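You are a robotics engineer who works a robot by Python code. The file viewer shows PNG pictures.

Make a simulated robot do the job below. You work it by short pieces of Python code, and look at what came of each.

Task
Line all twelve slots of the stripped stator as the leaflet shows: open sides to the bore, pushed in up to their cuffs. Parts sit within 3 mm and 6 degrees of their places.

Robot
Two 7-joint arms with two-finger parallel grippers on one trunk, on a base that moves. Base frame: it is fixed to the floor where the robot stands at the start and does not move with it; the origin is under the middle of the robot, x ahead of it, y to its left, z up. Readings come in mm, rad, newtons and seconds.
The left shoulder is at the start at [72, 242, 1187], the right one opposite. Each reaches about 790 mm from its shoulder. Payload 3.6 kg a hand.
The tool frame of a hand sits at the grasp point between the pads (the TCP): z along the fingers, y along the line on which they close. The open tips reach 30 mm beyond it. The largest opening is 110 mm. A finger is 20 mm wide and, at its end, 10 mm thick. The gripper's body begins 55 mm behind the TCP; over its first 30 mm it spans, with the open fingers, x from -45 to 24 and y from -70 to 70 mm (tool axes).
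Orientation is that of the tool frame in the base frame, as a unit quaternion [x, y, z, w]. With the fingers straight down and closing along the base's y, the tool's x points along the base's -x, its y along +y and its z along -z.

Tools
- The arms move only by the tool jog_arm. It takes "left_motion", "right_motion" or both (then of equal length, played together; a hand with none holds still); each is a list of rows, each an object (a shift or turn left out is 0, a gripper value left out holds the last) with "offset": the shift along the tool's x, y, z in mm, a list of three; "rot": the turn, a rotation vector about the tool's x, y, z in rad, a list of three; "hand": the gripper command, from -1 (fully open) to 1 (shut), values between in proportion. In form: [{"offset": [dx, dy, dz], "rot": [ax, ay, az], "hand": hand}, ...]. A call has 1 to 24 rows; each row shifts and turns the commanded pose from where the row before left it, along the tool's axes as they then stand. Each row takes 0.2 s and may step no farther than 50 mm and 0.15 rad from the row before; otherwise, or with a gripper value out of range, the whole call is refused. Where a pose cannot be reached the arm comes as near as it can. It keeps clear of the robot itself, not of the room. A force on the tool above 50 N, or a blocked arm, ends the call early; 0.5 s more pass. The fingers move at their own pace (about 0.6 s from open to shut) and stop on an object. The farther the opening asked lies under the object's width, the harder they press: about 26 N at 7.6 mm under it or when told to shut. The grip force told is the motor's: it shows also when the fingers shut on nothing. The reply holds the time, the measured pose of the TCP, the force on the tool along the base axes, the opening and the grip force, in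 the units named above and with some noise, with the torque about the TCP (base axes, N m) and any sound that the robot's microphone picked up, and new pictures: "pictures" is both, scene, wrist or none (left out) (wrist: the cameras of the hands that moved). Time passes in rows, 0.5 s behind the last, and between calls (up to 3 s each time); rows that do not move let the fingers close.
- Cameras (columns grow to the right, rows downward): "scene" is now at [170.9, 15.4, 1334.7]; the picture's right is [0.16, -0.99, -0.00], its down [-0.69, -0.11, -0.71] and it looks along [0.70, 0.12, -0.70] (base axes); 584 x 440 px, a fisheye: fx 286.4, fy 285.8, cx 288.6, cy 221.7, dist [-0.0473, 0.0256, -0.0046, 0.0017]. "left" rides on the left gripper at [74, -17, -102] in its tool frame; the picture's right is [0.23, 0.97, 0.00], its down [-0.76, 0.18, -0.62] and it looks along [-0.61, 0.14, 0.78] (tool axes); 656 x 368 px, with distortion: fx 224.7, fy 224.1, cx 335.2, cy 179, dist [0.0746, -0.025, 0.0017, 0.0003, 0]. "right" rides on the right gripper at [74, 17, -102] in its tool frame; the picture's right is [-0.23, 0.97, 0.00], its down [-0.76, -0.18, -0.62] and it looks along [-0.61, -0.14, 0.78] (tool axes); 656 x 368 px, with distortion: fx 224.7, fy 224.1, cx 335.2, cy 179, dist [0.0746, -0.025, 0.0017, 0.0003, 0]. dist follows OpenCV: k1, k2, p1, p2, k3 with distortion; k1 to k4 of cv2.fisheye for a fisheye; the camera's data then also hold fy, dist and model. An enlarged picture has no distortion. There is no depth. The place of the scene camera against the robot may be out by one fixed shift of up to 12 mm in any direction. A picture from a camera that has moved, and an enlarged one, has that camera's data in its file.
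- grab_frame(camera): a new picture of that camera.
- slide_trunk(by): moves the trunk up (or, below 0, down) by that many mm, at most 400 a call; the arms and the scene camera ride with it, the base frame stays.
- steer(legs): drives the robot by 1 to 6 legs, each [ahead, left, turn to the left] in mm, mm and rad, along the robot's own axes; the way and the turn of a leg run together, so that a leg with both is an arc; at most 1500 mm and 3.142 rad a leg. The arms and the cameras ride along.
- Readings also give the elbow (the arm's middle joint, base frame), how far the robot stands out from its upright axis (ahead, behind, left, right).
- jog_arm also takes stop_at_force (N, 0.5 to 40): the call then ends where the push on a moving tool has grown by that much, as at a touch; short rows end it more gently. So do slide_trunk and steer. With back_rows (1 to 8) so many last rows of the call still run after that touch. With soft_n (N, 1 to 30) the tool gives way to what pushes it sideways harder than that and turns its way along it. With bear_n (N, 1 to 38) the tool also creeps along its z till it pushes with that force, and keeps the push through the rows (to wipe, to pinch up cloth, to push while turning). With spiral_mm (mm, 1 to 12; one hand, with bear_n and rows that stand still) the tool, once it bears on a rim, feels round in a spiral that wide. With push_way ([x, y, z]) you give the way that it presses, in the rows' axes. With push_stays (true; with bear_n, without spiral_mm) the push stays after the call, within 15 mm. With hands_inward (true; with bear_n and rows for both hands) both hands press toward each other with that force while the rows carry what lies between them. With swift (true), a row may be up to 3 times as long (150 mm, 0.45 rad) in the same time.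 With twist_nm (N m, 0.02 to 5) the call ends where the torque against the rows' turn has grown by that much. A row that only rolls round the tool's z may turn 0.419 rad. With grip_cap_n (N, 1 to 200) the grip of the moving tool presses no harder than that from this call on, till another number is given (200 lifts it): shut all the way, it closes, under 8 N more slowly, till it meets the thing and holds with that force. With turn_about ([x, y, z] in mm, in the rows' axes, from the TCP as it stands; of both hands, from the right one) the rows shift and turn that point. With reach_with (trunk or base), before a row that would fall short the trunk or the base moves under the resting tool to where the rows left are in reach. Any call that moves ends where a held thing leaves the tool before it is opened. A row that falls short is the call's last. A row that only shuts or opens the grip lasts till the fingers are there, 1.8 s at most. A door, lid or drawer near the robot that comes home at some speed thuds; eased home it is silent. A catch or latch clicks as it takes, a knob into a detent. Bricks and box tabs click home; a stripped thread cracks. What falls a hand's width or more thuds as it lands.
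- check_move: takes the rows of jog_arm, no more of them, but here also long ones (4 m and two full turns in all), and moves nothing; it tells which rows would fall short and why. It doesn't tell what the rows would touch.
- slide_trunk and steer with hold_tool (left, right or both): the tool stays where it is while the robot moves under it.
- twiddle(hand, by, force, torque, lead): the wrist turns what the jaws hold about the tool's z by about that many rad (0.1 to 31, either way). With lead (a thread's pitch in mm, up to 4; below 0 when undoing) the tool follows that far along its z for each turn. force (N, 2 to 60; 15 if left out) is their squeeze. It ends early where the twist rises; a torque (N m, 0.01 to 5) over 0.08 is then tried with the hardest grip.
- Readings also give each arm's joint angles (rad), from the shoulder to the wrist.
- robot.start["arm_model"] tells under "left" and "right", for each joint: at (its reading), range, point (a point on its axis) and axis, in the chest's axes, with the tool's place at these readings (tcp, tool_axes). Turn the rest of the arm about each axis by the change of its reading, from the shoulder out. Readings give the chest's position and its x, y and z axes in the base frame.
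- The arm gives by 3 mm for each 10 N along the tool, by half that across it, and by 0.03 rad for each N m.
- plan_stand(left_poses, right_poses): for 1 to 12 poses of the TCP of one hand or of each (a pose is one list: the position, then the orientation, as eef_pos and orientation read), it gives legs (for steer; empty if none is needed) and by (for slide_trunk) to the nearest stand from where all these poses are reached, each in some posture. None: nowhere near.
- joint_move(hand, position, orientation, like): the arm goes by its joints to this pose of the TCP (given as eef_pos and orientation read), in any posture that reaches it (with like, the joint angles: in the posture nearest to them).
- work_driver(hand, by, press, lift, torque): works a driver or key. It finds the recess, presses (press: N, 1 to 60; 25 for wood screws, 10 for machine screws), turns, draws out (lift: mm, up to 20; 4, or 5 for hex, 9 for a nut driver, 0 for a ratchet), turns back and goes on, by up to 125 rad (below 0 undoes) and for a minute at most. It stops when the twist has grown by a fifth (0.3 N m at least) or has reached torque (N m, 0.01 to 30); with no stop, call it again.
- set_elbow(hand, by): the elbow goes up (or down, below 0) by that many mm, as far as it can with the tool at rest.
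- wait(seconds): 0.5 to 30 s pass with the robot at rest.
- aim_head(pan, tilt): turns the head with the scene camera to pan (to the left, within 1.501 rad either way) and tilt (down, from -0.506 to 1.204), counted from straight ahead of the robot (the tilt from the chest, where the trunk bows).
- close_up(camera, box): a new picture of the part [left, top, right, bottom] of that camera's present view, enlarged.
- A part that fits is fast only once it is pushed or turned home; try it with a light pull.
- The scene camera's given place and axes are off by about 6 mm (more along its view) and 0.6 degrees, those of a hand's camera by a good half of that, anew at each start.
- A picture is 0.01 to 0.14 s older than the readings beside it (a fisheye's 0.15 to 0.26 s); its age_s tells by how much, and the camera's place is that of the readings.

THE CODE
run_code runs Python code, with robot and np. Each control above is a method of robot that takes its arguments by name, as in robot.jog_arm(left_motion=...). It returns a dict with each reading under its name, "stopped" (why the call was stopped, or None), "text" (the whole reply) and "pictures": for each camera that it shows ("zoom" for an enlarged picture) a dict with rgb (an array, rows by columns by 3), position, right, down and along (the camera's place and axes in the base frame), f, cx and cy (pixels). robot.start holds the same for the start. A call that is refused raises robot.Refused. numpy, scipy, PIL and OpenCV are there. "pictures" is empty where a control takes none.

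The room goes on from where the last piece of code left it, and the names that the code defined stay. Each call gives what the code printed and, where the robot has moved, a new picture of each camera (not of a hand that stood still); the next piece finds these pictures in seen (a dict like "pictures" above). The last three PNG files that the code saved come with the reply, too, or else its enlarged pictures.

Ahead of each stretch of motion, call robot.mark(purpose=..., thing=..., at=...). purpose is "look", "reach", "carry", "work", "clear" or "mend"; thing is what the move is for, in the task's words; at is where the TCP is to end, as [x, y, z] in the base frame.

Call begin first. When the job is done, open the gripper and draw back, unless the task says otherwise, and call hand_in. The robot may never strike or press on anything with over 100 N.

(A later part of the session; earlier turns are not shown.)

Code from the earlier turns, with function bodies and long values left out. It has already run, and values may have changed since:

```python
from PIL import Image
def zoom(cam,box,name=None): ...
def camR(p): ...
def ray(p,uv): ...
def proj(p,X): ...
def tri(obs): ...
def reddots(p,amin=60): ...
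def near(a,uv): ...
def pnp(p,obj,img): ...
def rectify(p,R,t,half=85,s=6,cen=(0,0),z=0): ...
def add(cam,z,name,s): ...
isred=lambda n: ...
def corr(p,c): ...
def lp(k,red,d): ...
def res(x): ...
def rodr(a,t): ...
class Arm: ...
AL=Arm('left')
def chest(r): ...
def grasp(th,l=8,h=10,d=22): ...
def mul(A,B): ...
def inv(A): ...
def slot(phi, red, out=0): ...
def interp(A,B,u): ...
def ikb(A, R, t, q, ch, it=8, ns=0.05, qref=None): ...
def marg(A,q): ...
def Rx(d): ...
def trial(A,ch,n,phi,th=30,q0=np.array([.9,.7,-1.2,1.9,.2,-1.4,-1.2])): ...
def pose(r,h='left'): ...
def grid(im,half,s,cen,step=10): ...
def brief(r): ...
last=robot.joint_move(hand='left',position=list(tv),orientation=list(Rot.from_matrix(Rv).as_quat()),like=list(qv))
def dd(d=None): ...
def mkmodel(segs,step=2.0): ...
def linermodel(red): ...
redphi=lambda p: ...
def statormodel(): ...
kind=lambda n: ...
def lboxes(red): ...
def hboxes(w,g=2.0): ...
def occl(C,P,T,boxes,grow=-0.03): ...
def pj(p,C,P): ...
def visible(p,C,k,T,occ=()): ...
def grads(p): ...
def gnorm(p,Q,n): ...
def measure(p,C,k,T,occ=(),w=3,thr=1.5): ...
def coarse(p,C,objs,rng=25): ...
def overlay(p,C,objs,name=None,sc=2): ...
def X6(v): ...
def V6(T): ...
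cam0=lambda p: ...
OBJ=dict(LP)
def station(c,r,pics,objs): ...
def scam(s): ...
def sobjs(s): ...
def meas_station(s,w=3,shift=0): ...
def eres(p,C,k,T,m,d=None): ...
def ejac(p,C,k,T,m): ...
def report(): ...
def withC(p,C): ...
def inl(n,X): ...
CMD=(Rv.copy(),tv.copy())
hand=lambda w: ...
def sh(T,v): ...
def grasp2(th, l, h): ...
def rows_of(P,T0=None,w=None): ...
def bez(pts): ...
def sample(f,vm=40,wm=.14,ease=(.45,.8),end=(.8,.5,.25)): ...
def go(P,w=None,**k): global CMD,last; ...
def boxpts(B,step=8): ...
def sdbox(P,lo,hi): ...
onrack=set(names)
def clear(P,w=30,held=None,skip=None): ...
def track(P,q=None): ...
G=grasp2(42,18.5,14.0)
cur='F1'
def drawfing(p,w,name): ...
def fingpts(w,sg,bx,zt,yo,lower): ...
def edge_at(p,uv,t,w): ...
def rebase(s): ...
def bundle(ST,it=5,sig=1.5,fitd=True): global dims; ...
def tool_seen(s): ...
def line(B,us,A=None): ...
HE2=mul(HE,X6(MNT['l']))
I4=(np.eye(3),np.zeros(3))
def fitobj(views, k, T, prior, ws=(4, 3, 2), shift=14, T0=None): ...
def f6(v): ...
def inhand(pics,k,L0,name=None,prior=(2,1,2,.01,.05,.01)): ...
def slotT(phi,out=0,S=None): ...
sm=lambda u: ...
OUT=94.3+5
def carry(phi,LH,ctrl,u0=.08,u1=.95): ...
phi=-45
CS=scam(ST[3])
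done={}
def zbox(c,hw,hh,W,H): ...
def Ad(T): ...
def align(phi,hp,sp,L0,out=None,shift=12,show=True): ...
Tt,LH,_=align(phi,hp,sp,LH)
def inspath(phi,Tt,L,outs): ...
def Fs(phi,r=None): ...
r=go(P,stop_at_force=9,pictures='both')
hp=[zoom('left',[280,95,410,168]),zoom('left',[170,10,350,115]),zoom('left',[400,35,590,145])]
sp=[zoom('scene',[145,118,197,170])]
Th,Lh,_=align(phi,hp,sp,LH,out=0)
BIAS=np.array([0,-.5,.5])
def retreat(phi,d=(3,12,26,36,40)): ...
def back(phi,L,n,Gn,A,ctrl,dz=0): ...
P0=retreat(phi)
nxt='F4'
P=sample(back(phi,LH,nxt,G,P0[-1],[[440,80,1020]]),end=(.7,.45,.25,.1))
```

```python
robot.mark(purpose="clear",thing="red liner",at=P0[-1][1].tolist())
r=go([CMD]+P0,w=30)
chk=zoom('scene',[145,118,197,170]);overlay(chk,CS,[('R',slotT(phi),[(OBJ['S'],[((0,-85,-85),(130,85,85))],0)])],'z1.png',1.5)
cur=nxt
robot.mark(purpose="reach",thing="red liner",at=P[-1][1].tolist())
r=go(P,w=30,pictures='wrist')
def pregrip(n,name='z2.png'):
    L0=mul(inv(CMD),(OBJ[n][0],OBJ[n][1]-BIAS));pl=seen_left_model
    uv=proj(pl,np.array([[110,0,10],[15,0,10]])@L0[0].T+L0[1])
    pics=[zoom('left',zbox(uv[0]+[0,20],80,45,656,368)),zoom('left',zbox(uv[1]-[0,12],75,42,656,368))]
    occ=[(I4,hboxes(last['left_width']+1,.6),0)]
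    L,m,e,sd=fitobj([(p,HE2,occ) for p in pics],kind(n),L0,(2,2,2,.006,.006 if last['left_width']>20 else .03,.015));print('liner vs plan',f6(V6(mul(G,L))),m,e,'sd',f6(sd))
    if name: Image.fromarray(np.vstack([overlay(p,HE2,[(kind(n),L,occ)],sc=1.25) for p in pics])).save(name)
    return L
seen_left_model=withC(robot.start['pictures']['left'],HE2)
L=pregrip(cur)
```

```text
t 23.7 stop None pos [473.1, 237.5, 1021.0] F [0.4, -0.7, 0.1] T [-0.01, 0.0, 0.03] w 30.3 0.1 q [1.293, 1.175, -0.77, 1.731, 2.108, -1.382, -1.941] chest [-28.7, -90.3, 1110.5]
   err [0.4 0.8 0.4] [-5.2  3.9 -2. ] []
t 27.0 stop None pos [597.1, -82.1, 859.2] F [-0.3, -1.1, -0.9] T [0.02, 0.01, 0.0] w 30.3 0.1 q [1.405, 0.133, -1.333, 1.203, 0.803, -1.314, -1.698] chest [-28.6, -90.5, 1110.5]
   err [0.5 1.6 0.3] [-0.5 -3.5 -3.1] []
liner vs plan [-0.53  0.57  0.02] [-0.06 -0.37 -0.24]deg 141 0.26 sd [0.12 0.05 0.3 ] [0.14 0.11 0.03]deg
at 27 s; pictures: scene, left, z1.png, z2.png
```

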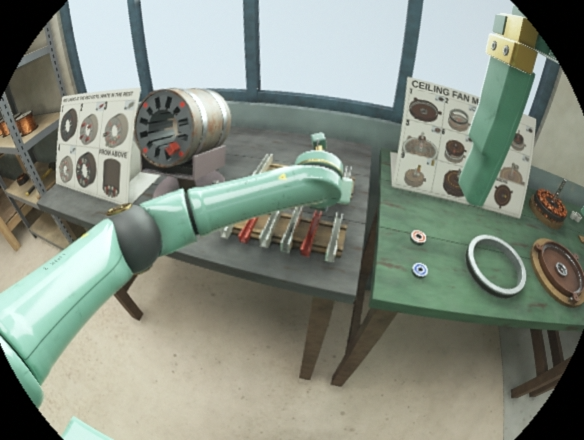

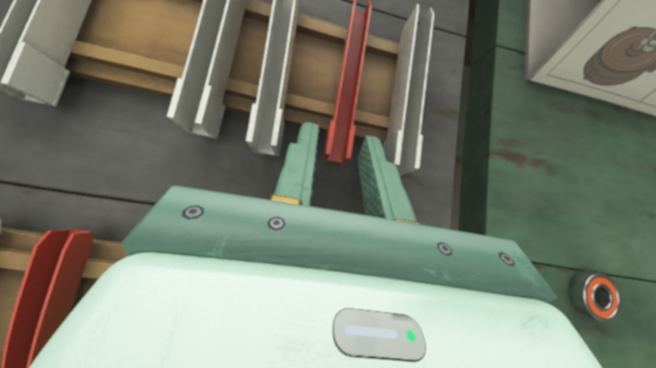

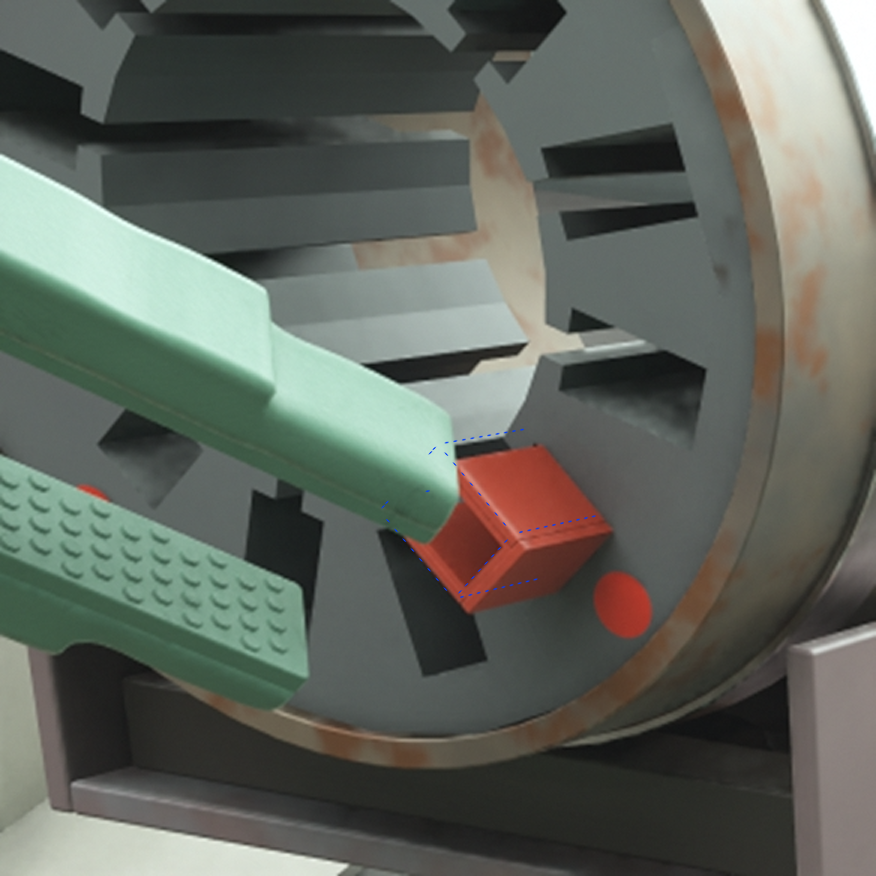

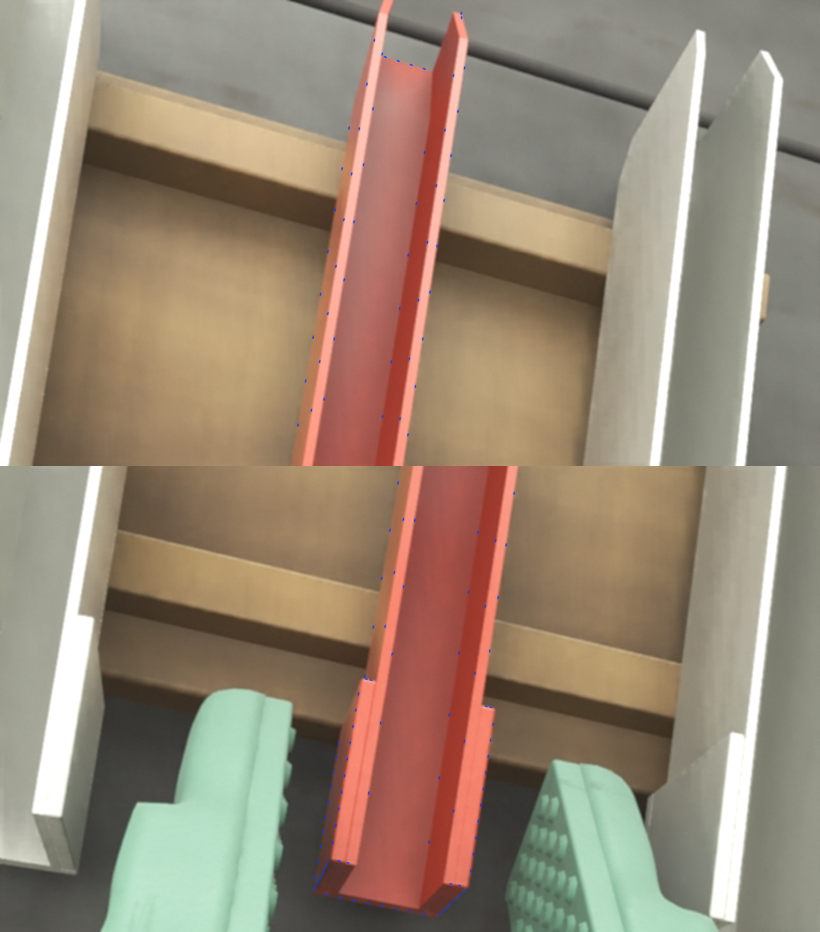

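```python
FACE=(OBJ['S'],[((0.02,-85,-85),(130,85,85))],0)
def regscene(p,extra=()):
    oc=[(slotT(p_),lboxes(redphi(p_)),1.2) for p_ in done]+list(extra)
    S,n,e,sd=fitobj([(p,CS,oc)],'S',OBJ['S'],(2,2,2,.002,.002,.002),shift=16);return mul(mul(OBJ['S'],inv(S)),CS),n,e
CS,n_,e_=regscene(chk,[(P0[-1],hboxes(30),0)]);print(n_,e_)
Lc_,n_,e_,sd=fitobj([(chk,CS,[FACE,(P0[-1],hboxes(30),0)])],'R',slotT(phi),(3,.3,.3,.02,.005,.005),shift=6);print('seated',f6(V6(mul(inv(slotT(phi)),Lc_))),n_,e_)
r=go([CMD],w=0);LH=pregrip(cur,None);onrack.discard(cur);phi=45
P=sample(carry(phi,LH,[[430,-20,980],[370,150,1060]]),vm=45)
print(len(P),clear(P[2:-2],16,inv(LH)),track(P))
print(robot.check_move(left_motion=rows_of(P+[mul(slotT(phi,0),inv(LH))]))['text'])
```

```text
121 0.27
seated [-0.29  0.29 -0.55] [ 0.16  0.09 -0.03]deg 51 0.22
t 27.6 stop None pos [596.7, -81.8, 859.1] F [0.2, -1.3, 0.9] T [0.0, -0.02, -0.02] w 15.3 25.3 q [1.401, 0.136, -1.335, 1.21, 0.789, -1.311, -1.691] chest [-28.7, -90.6, 1110.6]
   err [0.1 1.3 0.1] [ 3.4  3.4 -1.2] []
liner vs plan [-0.57 -0.38  0.15] [-0.17 -0.24  0.67]deg 95 0.25 sd [0.15 0.08 0.4 ] [0.16 0.14 0.05]deg
14 {'stator': 11.8, 'cradle': 10.5, 'table': 82.2, 'leaf': 93.2, 'liners': 46.0} (array([ 1.74,  1.19, -1.25,  2.16,  1.65, -2.17, -2.16]), np.float64(0.22), np.float64(0.0))
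every row is in reach
at 28 s; pictures: scene, left, 080_zoom.png, 081_zoom.png
```

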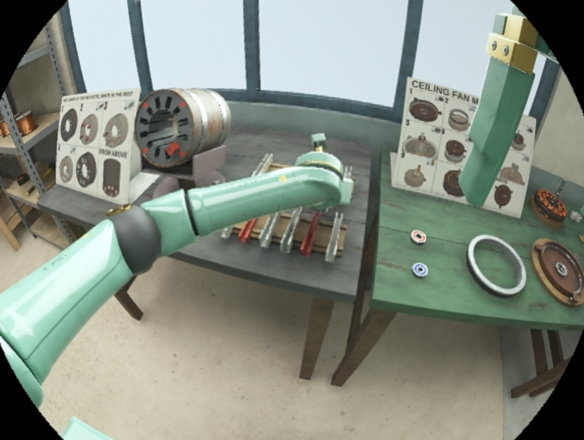

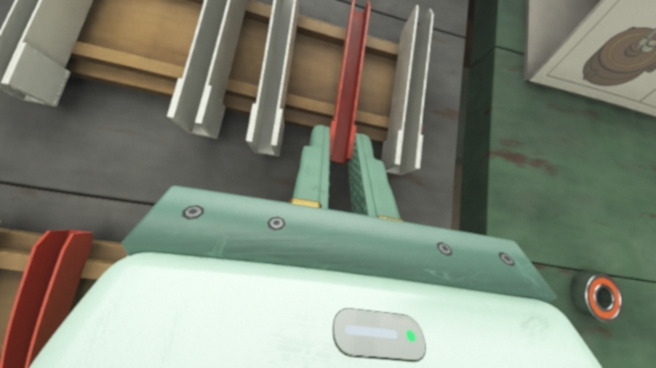

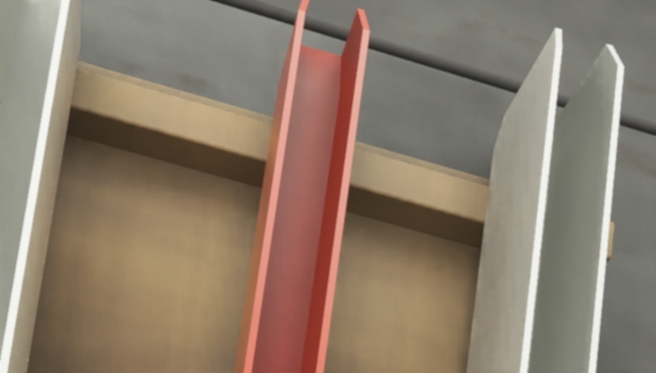

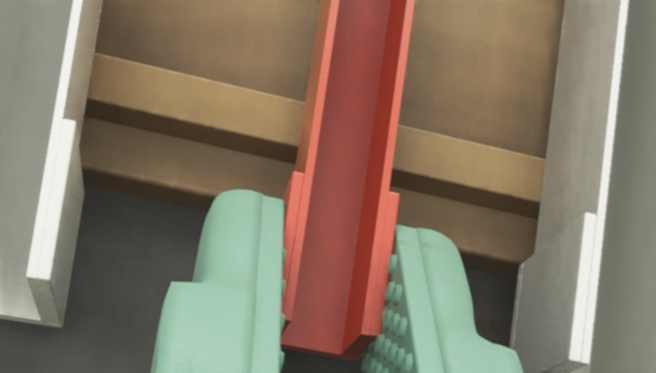

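```python
_clear=clear
def dense(P,A=None):
    out=[];A=CMD if A is None else A
    for B in P: out+=[interp(A,B,.5),B];A=B
    return out
def clear(P,w=30,held=None,skip=None):
    H=boxpts(hboxes(w,0)[1:]+[((-26,-64,-115),(26,64,-55)),((-45,-45,-115),(0,45,-55)),((-45,-45,-240),(45,45,-115)),((55,-35,-132),(95,0,-92))])
    if held is not None: H=np.r_[H,(boxpts([((0,-8,0),(22,8,25)),((22,-6.3,2),(116,6.3,16.5 if isred(cur) else 24.5))],5)-held[1])@held[0]]
    o={}
    for T in P:
        W=H@T[0].T+T[1];S=inl('S',W);q=np.c_[np.hypot(S[:,1],S[:,2])-85,np.maximum(-4-S[:,0],S[:,0]-150)]
        d=dict(stator=(np.linalg.norm(np.maximum(q,0),axis=1)+np.minimum(q.max(1),0)).min(),cradle=sdbox(S,(8,-80,-108),(140,80,-52)).min(),
               table=sdbox(W,(350,-900,780),(900,700,821.7)).min(),leaf=sdbox(W,(490,380,800),(700,700,1090)).min(),
               liners=min([sdbox(inl(n,W),(0,-8,0),(116,8,17 if isred(n) else 25)).min() for n in onrack if n!=skip]+[999]),
               rack=min(sdbox(inl(n,W),(24,-20,-11),(110,230,2)).min() for n in ('N5','F5')),
               cuffs=min([sdbox((W-slotT(p_)[1])@slotT(p_)[0],(0,-8,0),(22,8,16.5 if redphi(p_) else 24.5)).min() for p_ in done]+[999]))
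        for k,v in d.items(): o[k]=round(float(min(o.get(k,999),v)),1)
    return o
def carry(phi,LH,ctrl,u0=.08,u1=.85,lead=(75,40)):
    A=CMD;La=mul(A,LH);B=mul(slotT(phi,OUT),inv(LH));ax=OBJ['S'][0][:,0]
    b=bez([A[1],A[1]+[0,0,60]]+ctrl+[B[1]-lead[0]*ax,B[1]-lead[1]*ax,B[1]])
    return lambda u:(interp(La,OBJ['S'],sm((u-.15)/.75))[0]@Rx(phi*sm((u-u0)/(u1-u0)))@LH[0].T,b(u))
def relaxed(L):
    v=V6(mul(G,L));v[5]=np.radians(.25);v[4]+=np.radians(.3);return mul(inv(G),X6(v))
LH=relaxed(LH)
P=sample(carry(phi,LH,[[420,-30,980],[360,170,1050]]),vm=45,end=(.7,.45,.2))
print(len(P),clear(dense(P)[2:-5],16,inv(LH)),clear(dense(P)[-5:],16,inv(LH))['cuffs'],track(P));print(np.array([p[1] for p in P]).round())
print(robot.check_move(left_motion=rows_of(P+[mul(slotT(phi,0),inv(LH))]))['text'])
```

```text
15 {'stator': 15.7, 'cradle': 27.5, 'table': 40.1, 'leaf': 90.5, 'liners': 16.0, 'rack': 29.7, 'cuffs': 9.0} 49.4 (array([ 1.73,  1.19, -1.25,  2.16,  1.64, -2.17, -2.16]), np.float64(0.14), np.float64(0.0))
[[ 591.  -78.  877.]
 [ 569.  -68.  901.]
 [ 539.  -48.  925.]
 [ 510.  -23.  945.]
 [ 482.    5.  964.]
 [ 458.   36.  981.]
 [ 436.   70.  996.]
 [ 417.  106. 1011.]
 [ 400.  143. 1024.]
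 [ 388.  183. 1036.]
 [ 380.  224. 1046.]
 [ 381.  267. 1053.]
 [ 396.  291. 1051.]
 [ 415.  294. 1045.]
 [ 423.  293. 1042.]]
every row is in reach
at 28 s; pictures: scene
```

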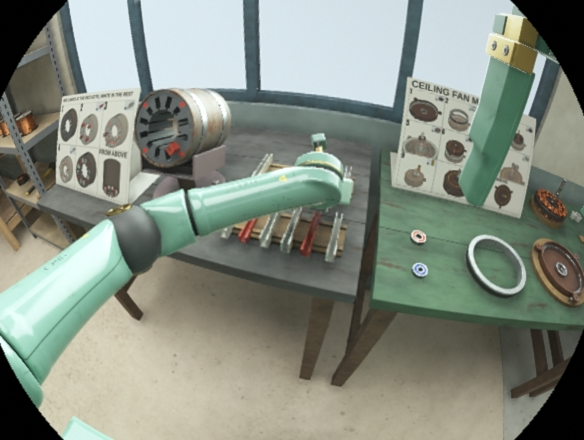

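```python
from scipy.optimize import minimize
SHO=AL.fk(np.array(last['left_joint angles']),chest(last))[2][1];print(SHO)
for q4 in (2.3,2.4,2.51):
    q=np.array(last['left_joint angles']);q[3]=q4;Pp=AL.fk(q,chest(last))[2];print(q4,np.linalg.norm(Pp[5]-Pp[1]))
def optpath(mk,c0,held,need):
    U=np.linspace(0,1,41)[1:-1];f=mk(list(np.reshape(c0,(-1,3))));Rs=np.array([f(u)[0] for u in U]);base=np.array([f(u)[1] for u in U]);c0=np.array(c0,float);Wt=[]
    for i in range(len(c0)):
        c=c0.copy();c[i,0]+=1;g=mk(list(c));Wt.append([g(u)[1][0]-b[0] for u,b in zip(U,base)])
    Wt=np.array(Wt).T
    H=boxpts([((-10,-25,-20),(10,25,30)),((-26,-64,-115),(26,64,-55)),((-45,-45,-115),(-45,45,-55)),((55,-35,-132),(95,0,-92))],40)
    if held is not None: H=np.r_[H,(boxpts([((60,-6.3,2),(116,6.3,24.5))],20)-held[1])@held[0]]
    HR=np.einsum('nij,kj->nki',Rs,H);ax=OBJ['S'][0][:,0];e=f(1)[1] if held is not None else f(0)[1]
    def cost(x):
        p=base+Wt@(x.reshape(-1,3));S=inl('S',(HR+p[:,None]).reshape(-1,3));rr=np.hypot(S[:,1],S[:,2])
        def cyl(r,a,b): q=np.c_[rr-r,np.maximum(a-S[:,0],S[:,0]-b)];return np.linalg.norm(np.maximum(q,0),axis=1)+np.minimum(q.max(1),0)
        d=np.minimum(np.minimum(cyl(85,-4,150),cyl(70,-22,0)),sdbox(S,(8,-80,-108),(140,80,-52))).reshape(len(U),-1).min(1)
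        lat=np.linalg.norm(np.cross(p-e,ax),axis=1);want=np.minimum(need,-30+8*lat)
        wd=np.linalg.norm(p-190*Rs[:,:,2]-SHO,axis=1)
        return np.linalg.norm(np.diff(np.r_[[f0],p,[f1]],axis=0),axis=1).sum()+.5*(np.maximum(want-d,0)**2).sum()+.2*(np.maximum(272-wd,0)**2).sum()+1e-4*(x**2).sum()
    f0,f1=f(0)[1],f(1)[1]
    s=minimize(cost,np.zeros(c0.size),method='L-BFGS-B',options=dict(eps=.05));return mk(list(c0+s.x.reshape(-1,3)))
def plancarry(phi,wm=.145,**k):
    f=optpath(lambda c:carry(phi,LH,c,**k),[[400,CMD[1][1]*.7+30,980],[360,190,1060]],inv(LH),20)
    P=sample(f,vm=45,wm=wm,end=(.7,.45,.2))
    print(len(P),clear(dense(P)[2:-5],16,inv(LH)),clear(dense(P)[-5:],16,inv(LH))['cuffs'],track(P));print([p[1].round().astype(int).tolist() for p in P])
    Q=P if len(P)<24 else P[::-2][::-1]
    print(robot.check_move(left_motion=rows_of(Q+[mul(slotT(phi,0),inv(LH))]))['text']);return P
P=plancarry(phi)
```

```text
[  -9.725  151.098 1106.457]
2.3 299.1407674242771
2.4 272.69698455269196
2.51 242.85417919372952
15 {'stator': 25.2, 'cradle': 37.3, 'table': 36.5, 'leaf': 88.6, 'liners': 9.0, 'rack': 26.2, 'cuffs': 24.9} 49.6 (array([ 1.73,  1.19, -1.26,  2.16,  1.64, -2.17, -2.16]), np.float64(0.11), np.float64(0.0))
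[[591, -75, 876], [569, -55, 895], [540, -29, 914], [511, -2, 932], [482, 25, 951], [456, 54, 971], [431, 84, 990], [408, 116, 1010], [389, 150, 1029], [374, 187, 1045], [368, 229, 1057], [376, 271, 1060], [397, 291, 1052], [414, 294, 1045], [423, 293, 1042]]
every row is in reach
at 28 s; pictures: scene
```

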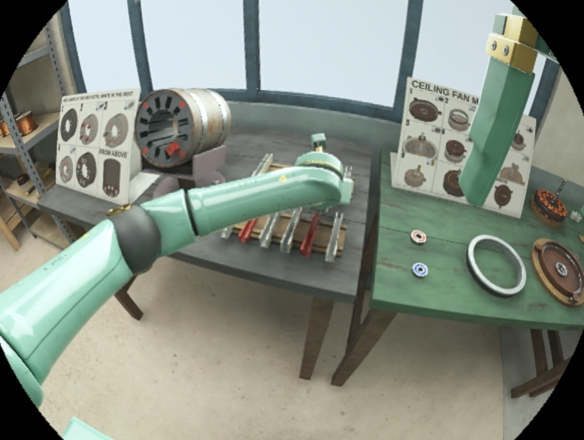

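```python
def carry(phi,LH,ctrl,u0=.14,u1=.87,lead=(70,38)):
    A=CMD;La=mul(A,LH);B=mul(slotT(phi,OUT),inv(LH));ax=OBJ['S'][0][:,0]
    b=bez([A[1],A[1]+[0,0,35],A[1]+[-15,2,75]]+ctrl+[B[1]-lead[0]*ax,B[1]-lead[1]*ax,B[1]])
    return lambda u:(interp(La,OBJ['S'],sm((u-.2)/.7))[0]@Rx(phi*sm((u-u0)/(u1-u0)))@LH[0].T,b(u))
P=plancarry(phi);c_=clear(dense(P)[2:-5],16,inv(LH))
if min(c_.values())>14:
    robot.mark(purpose="carry",thing="red liner",at=P[-1][1].tolist())
    r=go(P,pictures='both')
    hp=[zoom('left',[285,0,445,90]),zoom('left',[270,82,420,167])];sp=[zoom('scene',[122,100,194,172])]
    Tt,LH,_=align(phi,hp,sp,LH)
```

```text
15 {'stator': 23.6, 'cradle': 32.1, 'table': 39.8, 'leaf': 89.1, 'liners': 9.4, 'rack': 29.5, 'cuffs': 24.6} 48.8 (array([ 1.75,  1.2 , -1.27,  2.16,  1.64, -2.16, -2.16]), np.float64(0.11), np.float64(0.0))
[[594, -78, 878], [575, -58, 900], [548, -29, 919], [520, 0, 936], [492, 29, 953], [464, 58, 970], [438, 88, 989], [413, 119, 1007], [391, 152, 1026], [374, 188, 1043], [365, 229, 1056], [375, 270, 1059], [396, 290, 1052], [414, 293, 1045], [423, 293, 1042]]
every row is in reach
at 28 s; pictures: scene
```

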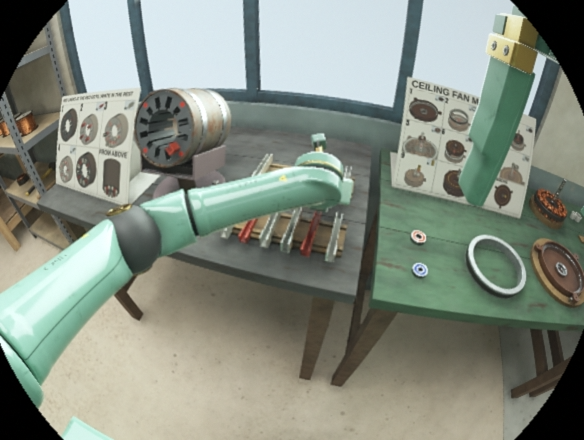

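```python
def optpath(mk,c0,held,need):
    U=np.linspace(0,1,41)[1:-1];f=mk(list(np.reshape(c0,(-1,3))));Rs=np.array([f(u)[0] for u in U]);base=np.array([f(u)[1] for u in U]);c0=np.array(c0,float);Wt=[]
    for i in range(len(c0)):
        c=c0.copy();c[i,0]+=1;g=mk(list(c));Wt.append([g(u)[1][0]-b[0] for u,b in zip(U,base)])
    Wt=np.array(Wt).T
    H=boxpts([((-10,-25,-20),(10,25,30)),((-26,-64,-115),(26,64,-55)),((-45,-45,-115),(-45,45,-55)),((55,-35,-132),(95,0,-92)),((-45,-45,-240),(45,45,-240))],40)
    if held is not None: H=np.r_[H,(boxpts([((60,-6.3,2),(116,6.3,24.5))],20)-held[1])@held[0]]
    HR=np.einsum('nij,kj->nki',Rs,H);ax=OBJ['S'][0][:,0];f0,f1=f(0)[1],f(1)[1];e,rk=(f1,f0) if held is not None else (f0,f1)
    def cost(x):
        p=base+Wt@(x.reshape(-1,3));W=HR+p[:,None];S=inl('S',W.reshape(-1,3));rr=np.hypot(S[:,1],S[:,2])
        def cyl(r,a,b): q=np.c_[rr-r,np.maximum(a-S[:,0],S[:,0]-b)];return np.linalg.norm(np.maximum(q,0),axis=1)+np.minimum(q.max(1),0)
        d=np.minimum(np.minimum(cyl(85,-4,150),cyl(70,-22,0)),sdbox(S,(8,-80,-108),(140,80,-52))).reshape(len(U),-1).min(1)
        lat=np.linalg.norm(np.cross(p-e,ax),axis=1);want=np.minimum(need,-30+8*lat)
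        wd=np.linalg.norm(p-190*Rs[:,:,2]-SHO,axis=1)
        v=(p-rk)@OBJ['N2'][0];zw=np.minimum(883,822+5*np.abs(v[:,1])+1.5*np.abs(v[:,0]))
        return np.linalg.norm(np.diff(np.r_[[f0],p,[f1]],axis=0),axis=1).sum()+.5*(np.maximum(want-d,0)**2).sum()+.2*(np.maximum(272-wd,0)**2).sum()+.5*(np.maximum(zw-W[:,:,2].min(1),0)**2).sum()+2e-4*(x**2).sum()
    s=minimize(cost,np.zeros(c0.size),method='L-BFGS-B',options=dict(eps=.05));return mk(list(c0+s.x.reshape(-1,3)))
P=plancarry(phi);c_=clear(dense(P)[2:-5],16,inv(LH))
if min(c_.values())>14:
    robot.mark(purpose="carry",thing="red liner",at=P[-1][1].tolist())
    r=go(P,pictures='both')
    hp=[zoom('left',[285,0,445,90]),zoom('left',[270,82,420,167])];sp=[zoom('scene',[122,100,194,172])]
    Tt,LH,_=align(phi,hp,sp,LH)
```

```text
15 {'stator': 25.8, 'cradle': 38.9, 'table': 43.8, 'leaf': 88.6, 'liners': 17.1, 'rack': 33.5, 'cuffs': 21.9} 50.4 (array([ 1.74,  1.19, -1.26,  2.16,  1.64, -2.16, -2.16]), np.float64(0.11), np.float64(0.0))
[[593, -80, 879], [574, -71, 907], [543, -52, 934], [513, -28, 956], [484, 1, 975], [457, 32, 992], [431, 66, 1007], [409, 103, 1020], [390, 142, 1032], [376, 183, 1042], [368, 227, 1050], [374, 270, 1054], [395, 292, 1051], [414, 294, 1045], [423, 293, 1042]]
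every row is in reach
t 31.0 stop None pos [421.8, 293.6, 1040.5] F [0.3, 0.4, 0.1] T [0.03, 0.0, 0.0] w 15.2 26.0 q [1.595, 1.175, -1.094, 2.168, 1.653, -2.241, -2.147] chest [-28.6, -90.3, 1110.7]
   err [-1.5  0.5  0.7] [-0.8 -0.2 -1.5] []
[('hS', 22, 0.27), ('hL', 48, 0.25), ('hL', 42, 0.24), ('sS', 302, 0.22), ('sL', 48, 0.04)]
tip error [ 0.2  -0.78  0.73] [-0.08 -0.26 -0.03]deg sd [0.25 0.07 0.16] [0.22 0.21 0.14]deg
tool vs cmd [0.35 0.7  0.01] [-0.12  0.    0.01]deg world [ 0.04 -0.68 -0.38] | in hand [-0.56 -0.36  0.1 ] [-0.18 -0.21  0.31]deg
at 31 s; pictures: scene, left, z1.png, z2.png
```

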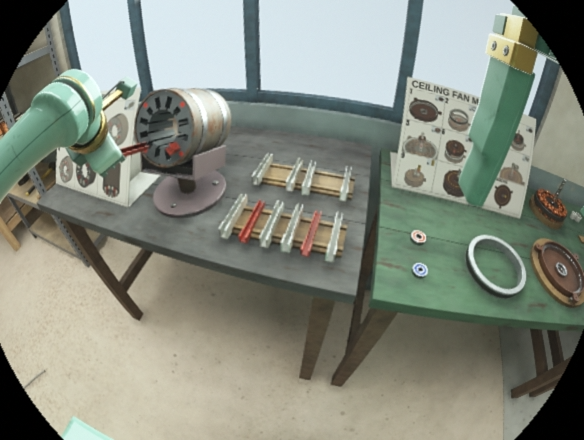

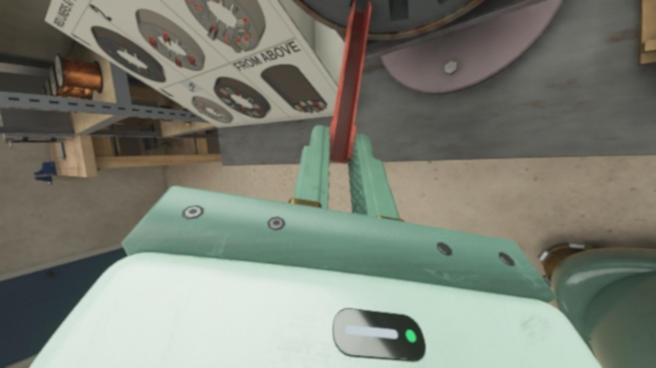

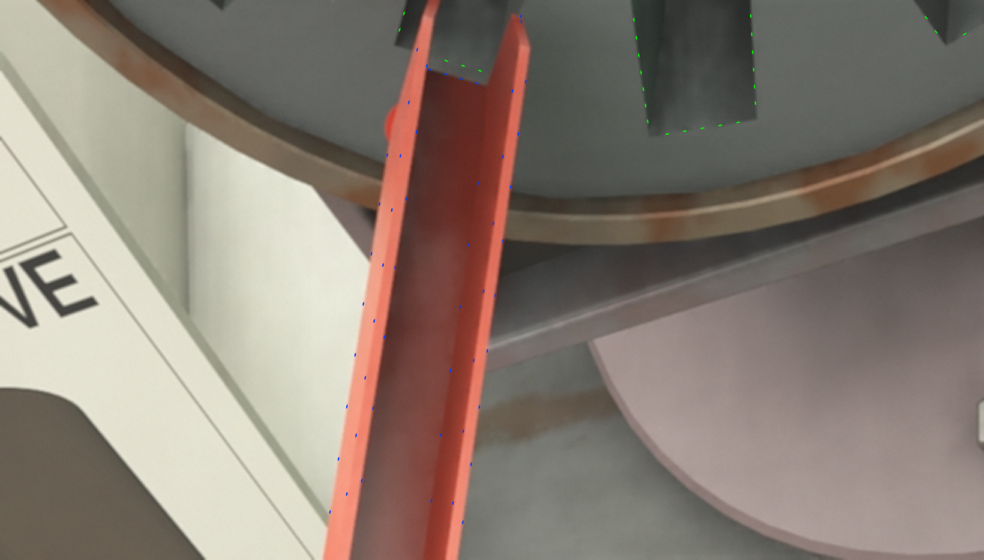

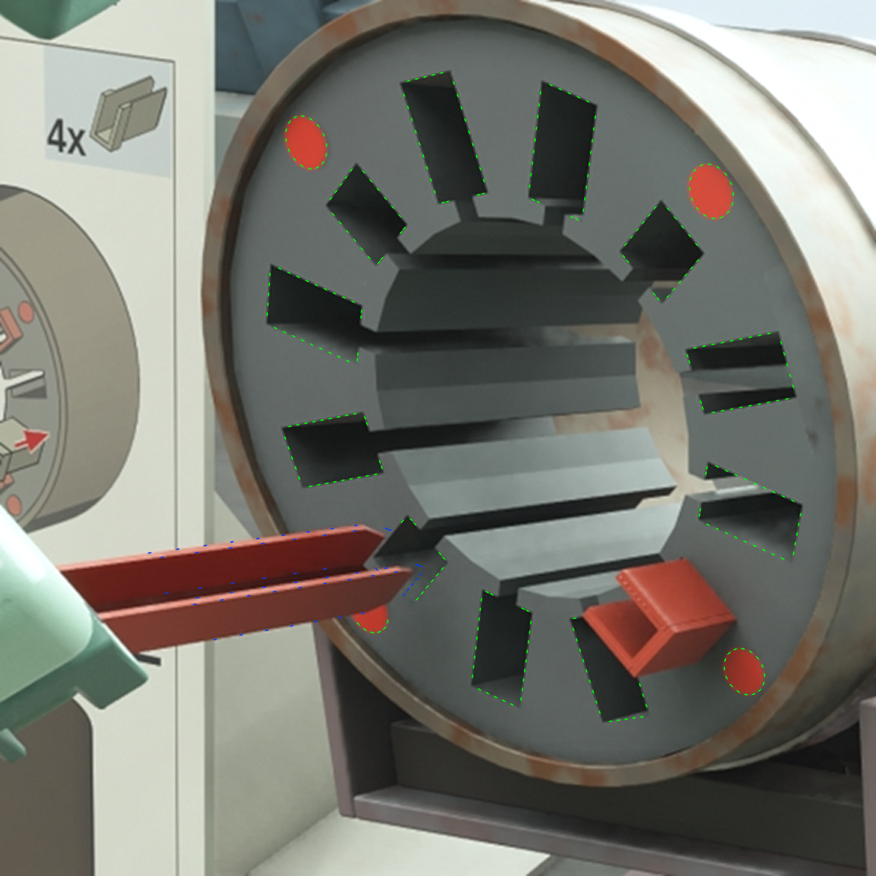

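```python
hp=[zoom('left',[285,0,445,90]),zoom('left',[270,82,420,167])];sp=[zoom('scene',[122,100,194,172])]
print(hp[0]['age_s'],sp[0]['age_s'])
Tt,LH,_=align(phi,hp,sp,LH)
```

```text
0.11 0.231
[('hS', 22, 0.26), ('hL', 49, 0.25), ('hL', 42, 0.26), ('sS', 301, 0.24), ('sL', 48, 0.06)]
tip error [ 0.23 -0.79  0.73] [-0.1  -0.27 -0.03]deg sd [0.25 0.07 0.16] [0.22 0.21 0.14]deg
tool vs cmd [0.36 0.71 0.05] [-0.12  0.    0.01]deg world [ 0.07 -0.68 -0.41] | in hand [-0.56 -0.36  0.1 ] [-0.21 -0.21  0.31]deg
at 31 s; pictures: z1.png, z2.png
```

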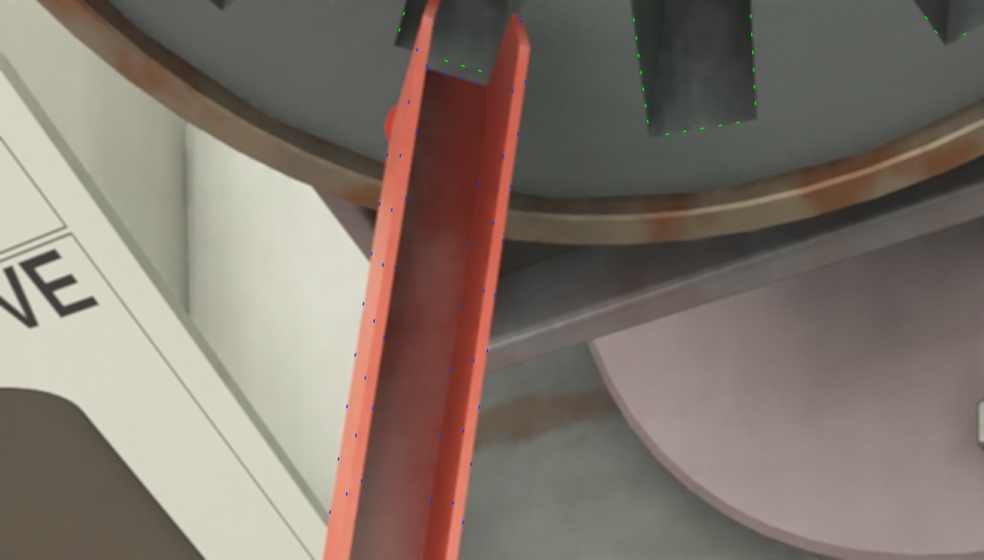

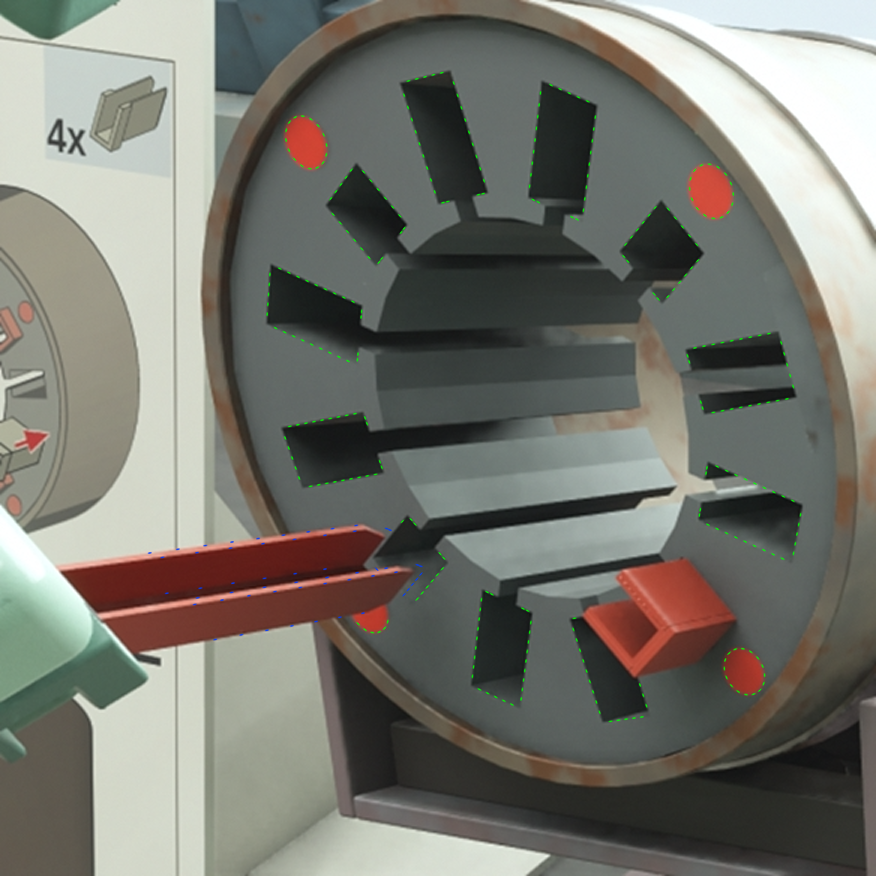

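```python
last=robot.wait(seconds=.5);brief(last)
hp=[zoom('left',[285,0,445,90]),zoom('left',[270,82,420,167])];sp=[zoom('scene',[122,100,194,172])]
Tt,LH,_=align(phi,hp,sp,LH)
```

```text
t 31.5 stop None pos [421.6, 293.4, 1040.7] F [-0.3, 0.0, 0.3] T [0.0, -0.01, 0.01] w 15.2 25.9 q [1.595, 1.175, -1.094, 2.169, 1.653, -2.241, -2.147] chest [-28.7, -90.3, 1110.7]
[('hS', 23, 0.27), ('hL', 49, 0.25), ('hL', 42, 0.28), ('sS', 302, 0.21), ('sL', 54, 0.01)]
tip error [ 0.61 -0.97  1.01] [-0.08 -0.37  0.03]deg sd [0.2  0.07 0.15] [0.21 0.2  0.13]deg
tool vs cmd [0.71 1.   0.17] [-0.08  0.07 -0.03]deg world [ 0.3  -1.04 -0.59] | in hand [-0.52 -0.37 -0.01] [-0.17 -0.24  0.31]deg
at 32 s; pictures: scene, z1.png, z2.png
```

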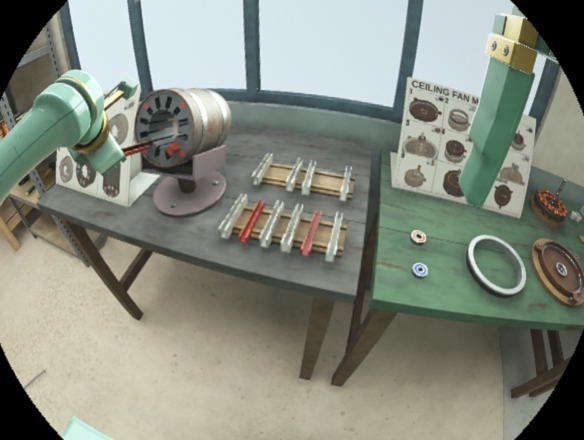

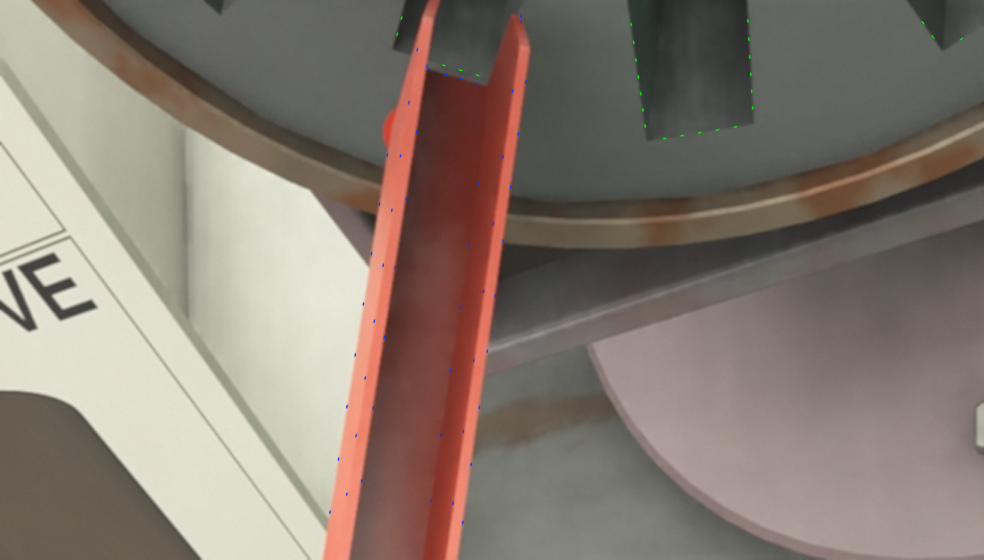

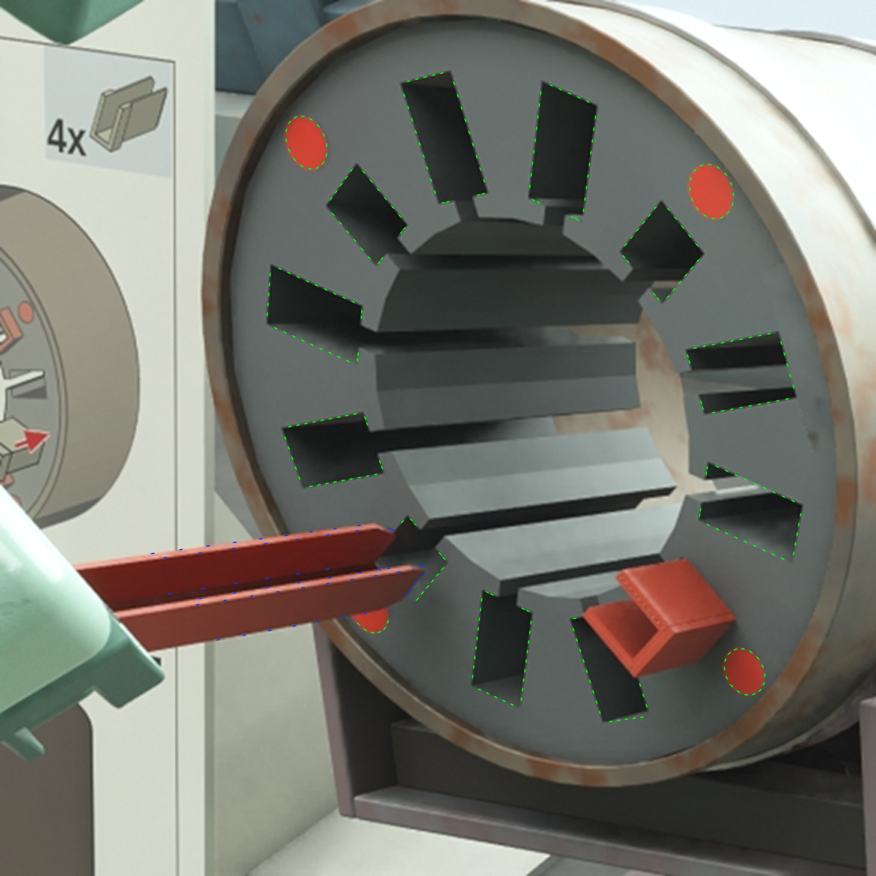

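```python
seen_scene_model=withC(robot.start['pictures']['scene'],CS)
def sbox(phi,out,h=30): return zbox(proj(seen_scene_model,sh(slotT(phi),[22-out,0,12])[1])[0],h,h,584,440)
def insert(force=9):
    global Th,Lh
    P=inspath(phi,Tt,LH,[97.5,95,92,88,80,65,50,35,20,10,5,2,0,-1,-1,-1])
    robot.mark(purpose="work",thing=("red" if redphi(phi) else "white")+" liner into its slot",at=P[-1][1].tolist())
    r=go(P,stop_at_force=force,pictures='none');print('slot-frame force',Fs(phi),None if 'left_mean force' not in r else (np.array(r['left_mean force'])@slotT(phi)[0]).round(1))
    if r['stopped']: print(r['text'][:500]);return
    hp=[zoom('left',[265,85,425,175]),zoom('left',[170,10,350,115]),zoom('left',[400,35,590,145])];sp=[zoom('scene',sbox(phi,8))]
    Th,Lh,_=align(phi,hp,sp,LH,out=0)
insert()
```

```text
t 36.8 stop None pos [516.6, 283.6, 1008.4] F [-1.8, 0.0, -0.5] T [0.03, 0.04, 0.01] w 15.2 25.9 q [1.532, 0.935, -1.105, 1.801, 1.379, -2.058, -2.374] chest [-28.8, -90.3, 1110.7]
   err [ 0.2 -0.6  0.2] [-2.3 -1.8 -0.4] []
slot-frame force (array([-1.5, -0.9, -0.6]), array([ 0.02,  0.04, -0.02])) [-1.5 -0.6 -1.3]
[('hS', 69, 0.25), ('hS', 69, 0.24), ('hS', 57, 0.26), ('hL', 15, 0.19), ('sS', 36, 0.2)]
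tip error [ 0.16 -0.08 -0.7 ] [ 0.09  0.47 -0.08]deg sd [0.23 0.73 1.42] [0.29 0.55 0.4 ]deg
tool vs cmd [ 0.38  0.97 -0.71] [-0.09 -0.05  0.11]deg world [-0.44 -1.18 -0.05] | in hand [-0.5  -0.32 -0.08] [-0.17  0.1   0.33]deg
at 37 s; pictures: scene, left, z1.png, z2.png
```

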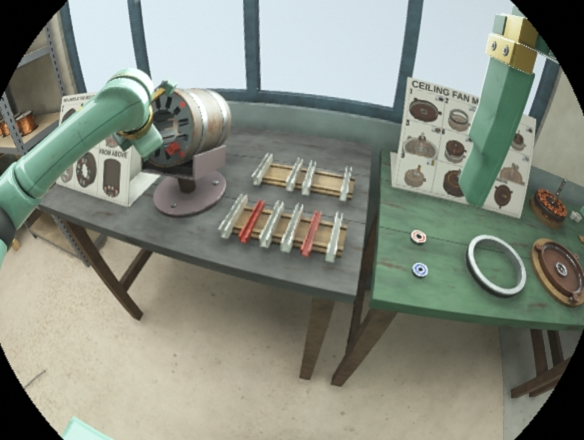

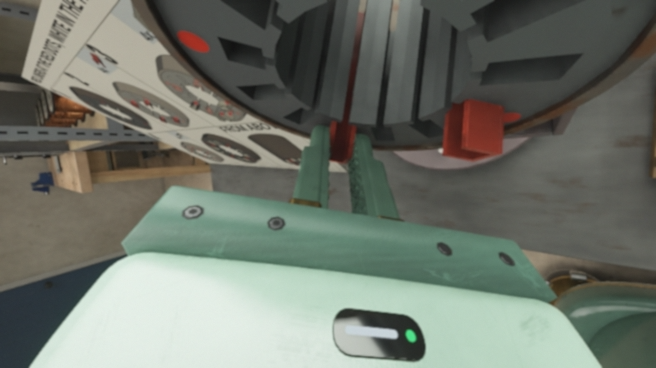

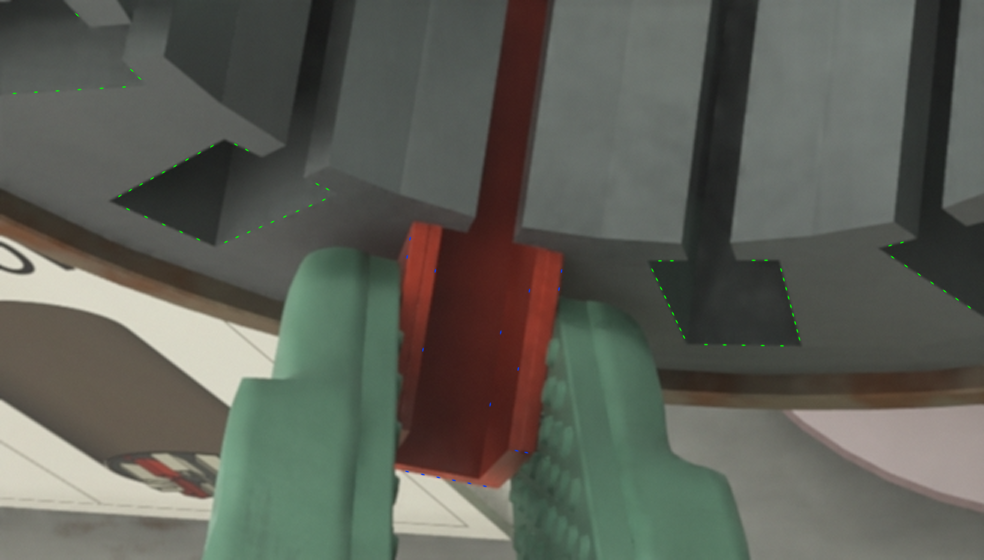

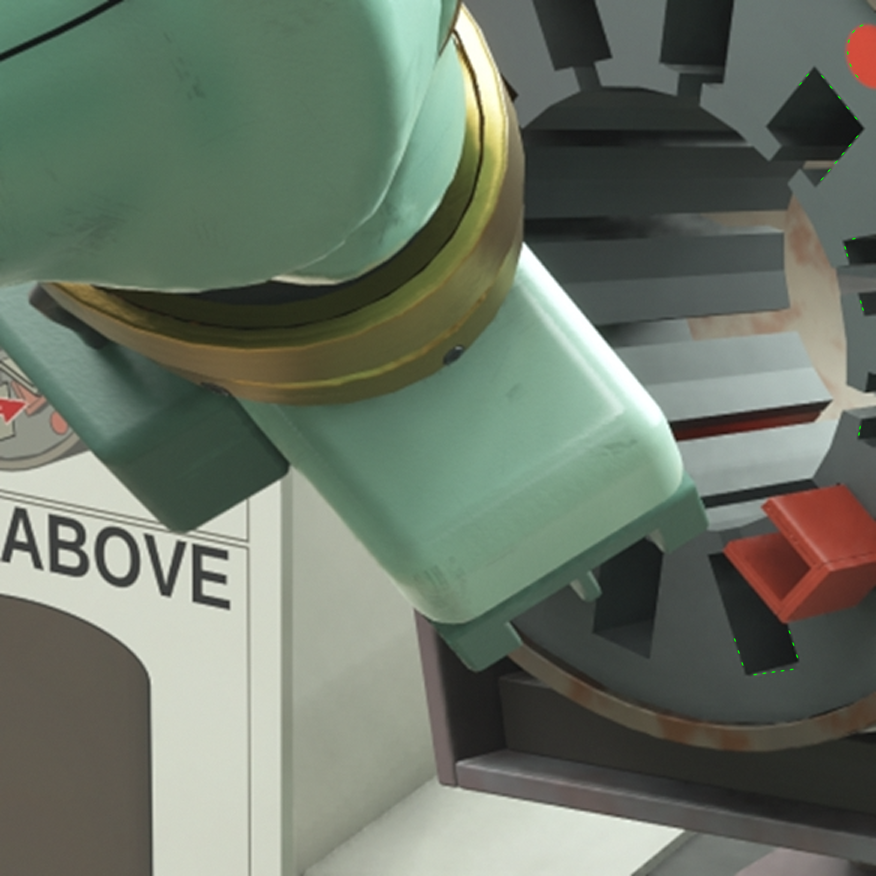

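```python
def back(phi,n,Gn,A,ctrl,dz=0):
    ax=OBJ['S'][0][:,0];B=mul(OBJ[n],Gn);B=(B[0],B[1]-BIAS+[0,0,dz]);Ga=((OBJ['S'][0]@Rx(phi)).T@A[0],np.zeros(3))
    b=bez([A[1],A[1]-20*ax]+ctrl+[B[1]+OBJ[n][0]@[-35,0,70],B[1]+OBJ[n][0]@[-16,0,32],B[1]])
    return lambda u:(interp(OBJ['S'],OBJ[n],sm(u/.88))[0]@Rx(phi*(1-sm(u/.86)))@interp(Ga,Gn,sm(u/.88))[0],b(u))
def planback(n,Gn,dz=0,wm=.145):
    done[phi]=cur;P0=retreat(phi)
    f=optpath(lambda c:back(phi,n,Gn,P0[-1],c,dz),[[430,150,1030]],None,25)
    P=sample(f,vm=45,wm=wm,end=(.7,.45,.22,.08))
    print(len(P),clear(dense(P,P0[-1])[:-7],30),'\n',clear(dense(P,P0[-1])[-7:],30,skip=n),track(P0+P));print([p[1].round().astype(int).tolist() for p in P])
    Q=P if len(P)<23 else P[::-2][::-1]
    print(robot.check_move(left_motion=rows_of(P0[-1:]+Q))['text']);return P0,P
GR=grasp2(32,17.5,13);BIAS=np.array([0.1,-.7,.3])
P0,P=planback('N1',GR)
```

```text
11 {'stator': 41.4, 'cradle': 53.6, 'table': 52.1, 'leaf': 65.8, 'liners': 17.8, 'rack': 47.7, 'cuffs': 24.2} 
 {'stator': 142.8, 'cradle': 112.4, 'table': 7.0, 'leaf': 262.2, 'liners': 5.9, 'rack': 11.2, 'cuffs': 149.6} (array([ 1.11,  0.81, -1.36,  2.2 ,  0.49, -1.54, -1.33]), np.float64(0.19), np.float64(0.0))
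[[472, 270, 1027], [468, 235, 1028], [461, 193, 1018], [452, 158, 1001], [441, 127, 979], [430, 101, 950], [421, 79, 914], [419, 69, 885], [424, 66, 865], [427, 65, 856], [429, 65, 853]]
every row is in reach
at 37 s; pictures: scene
```

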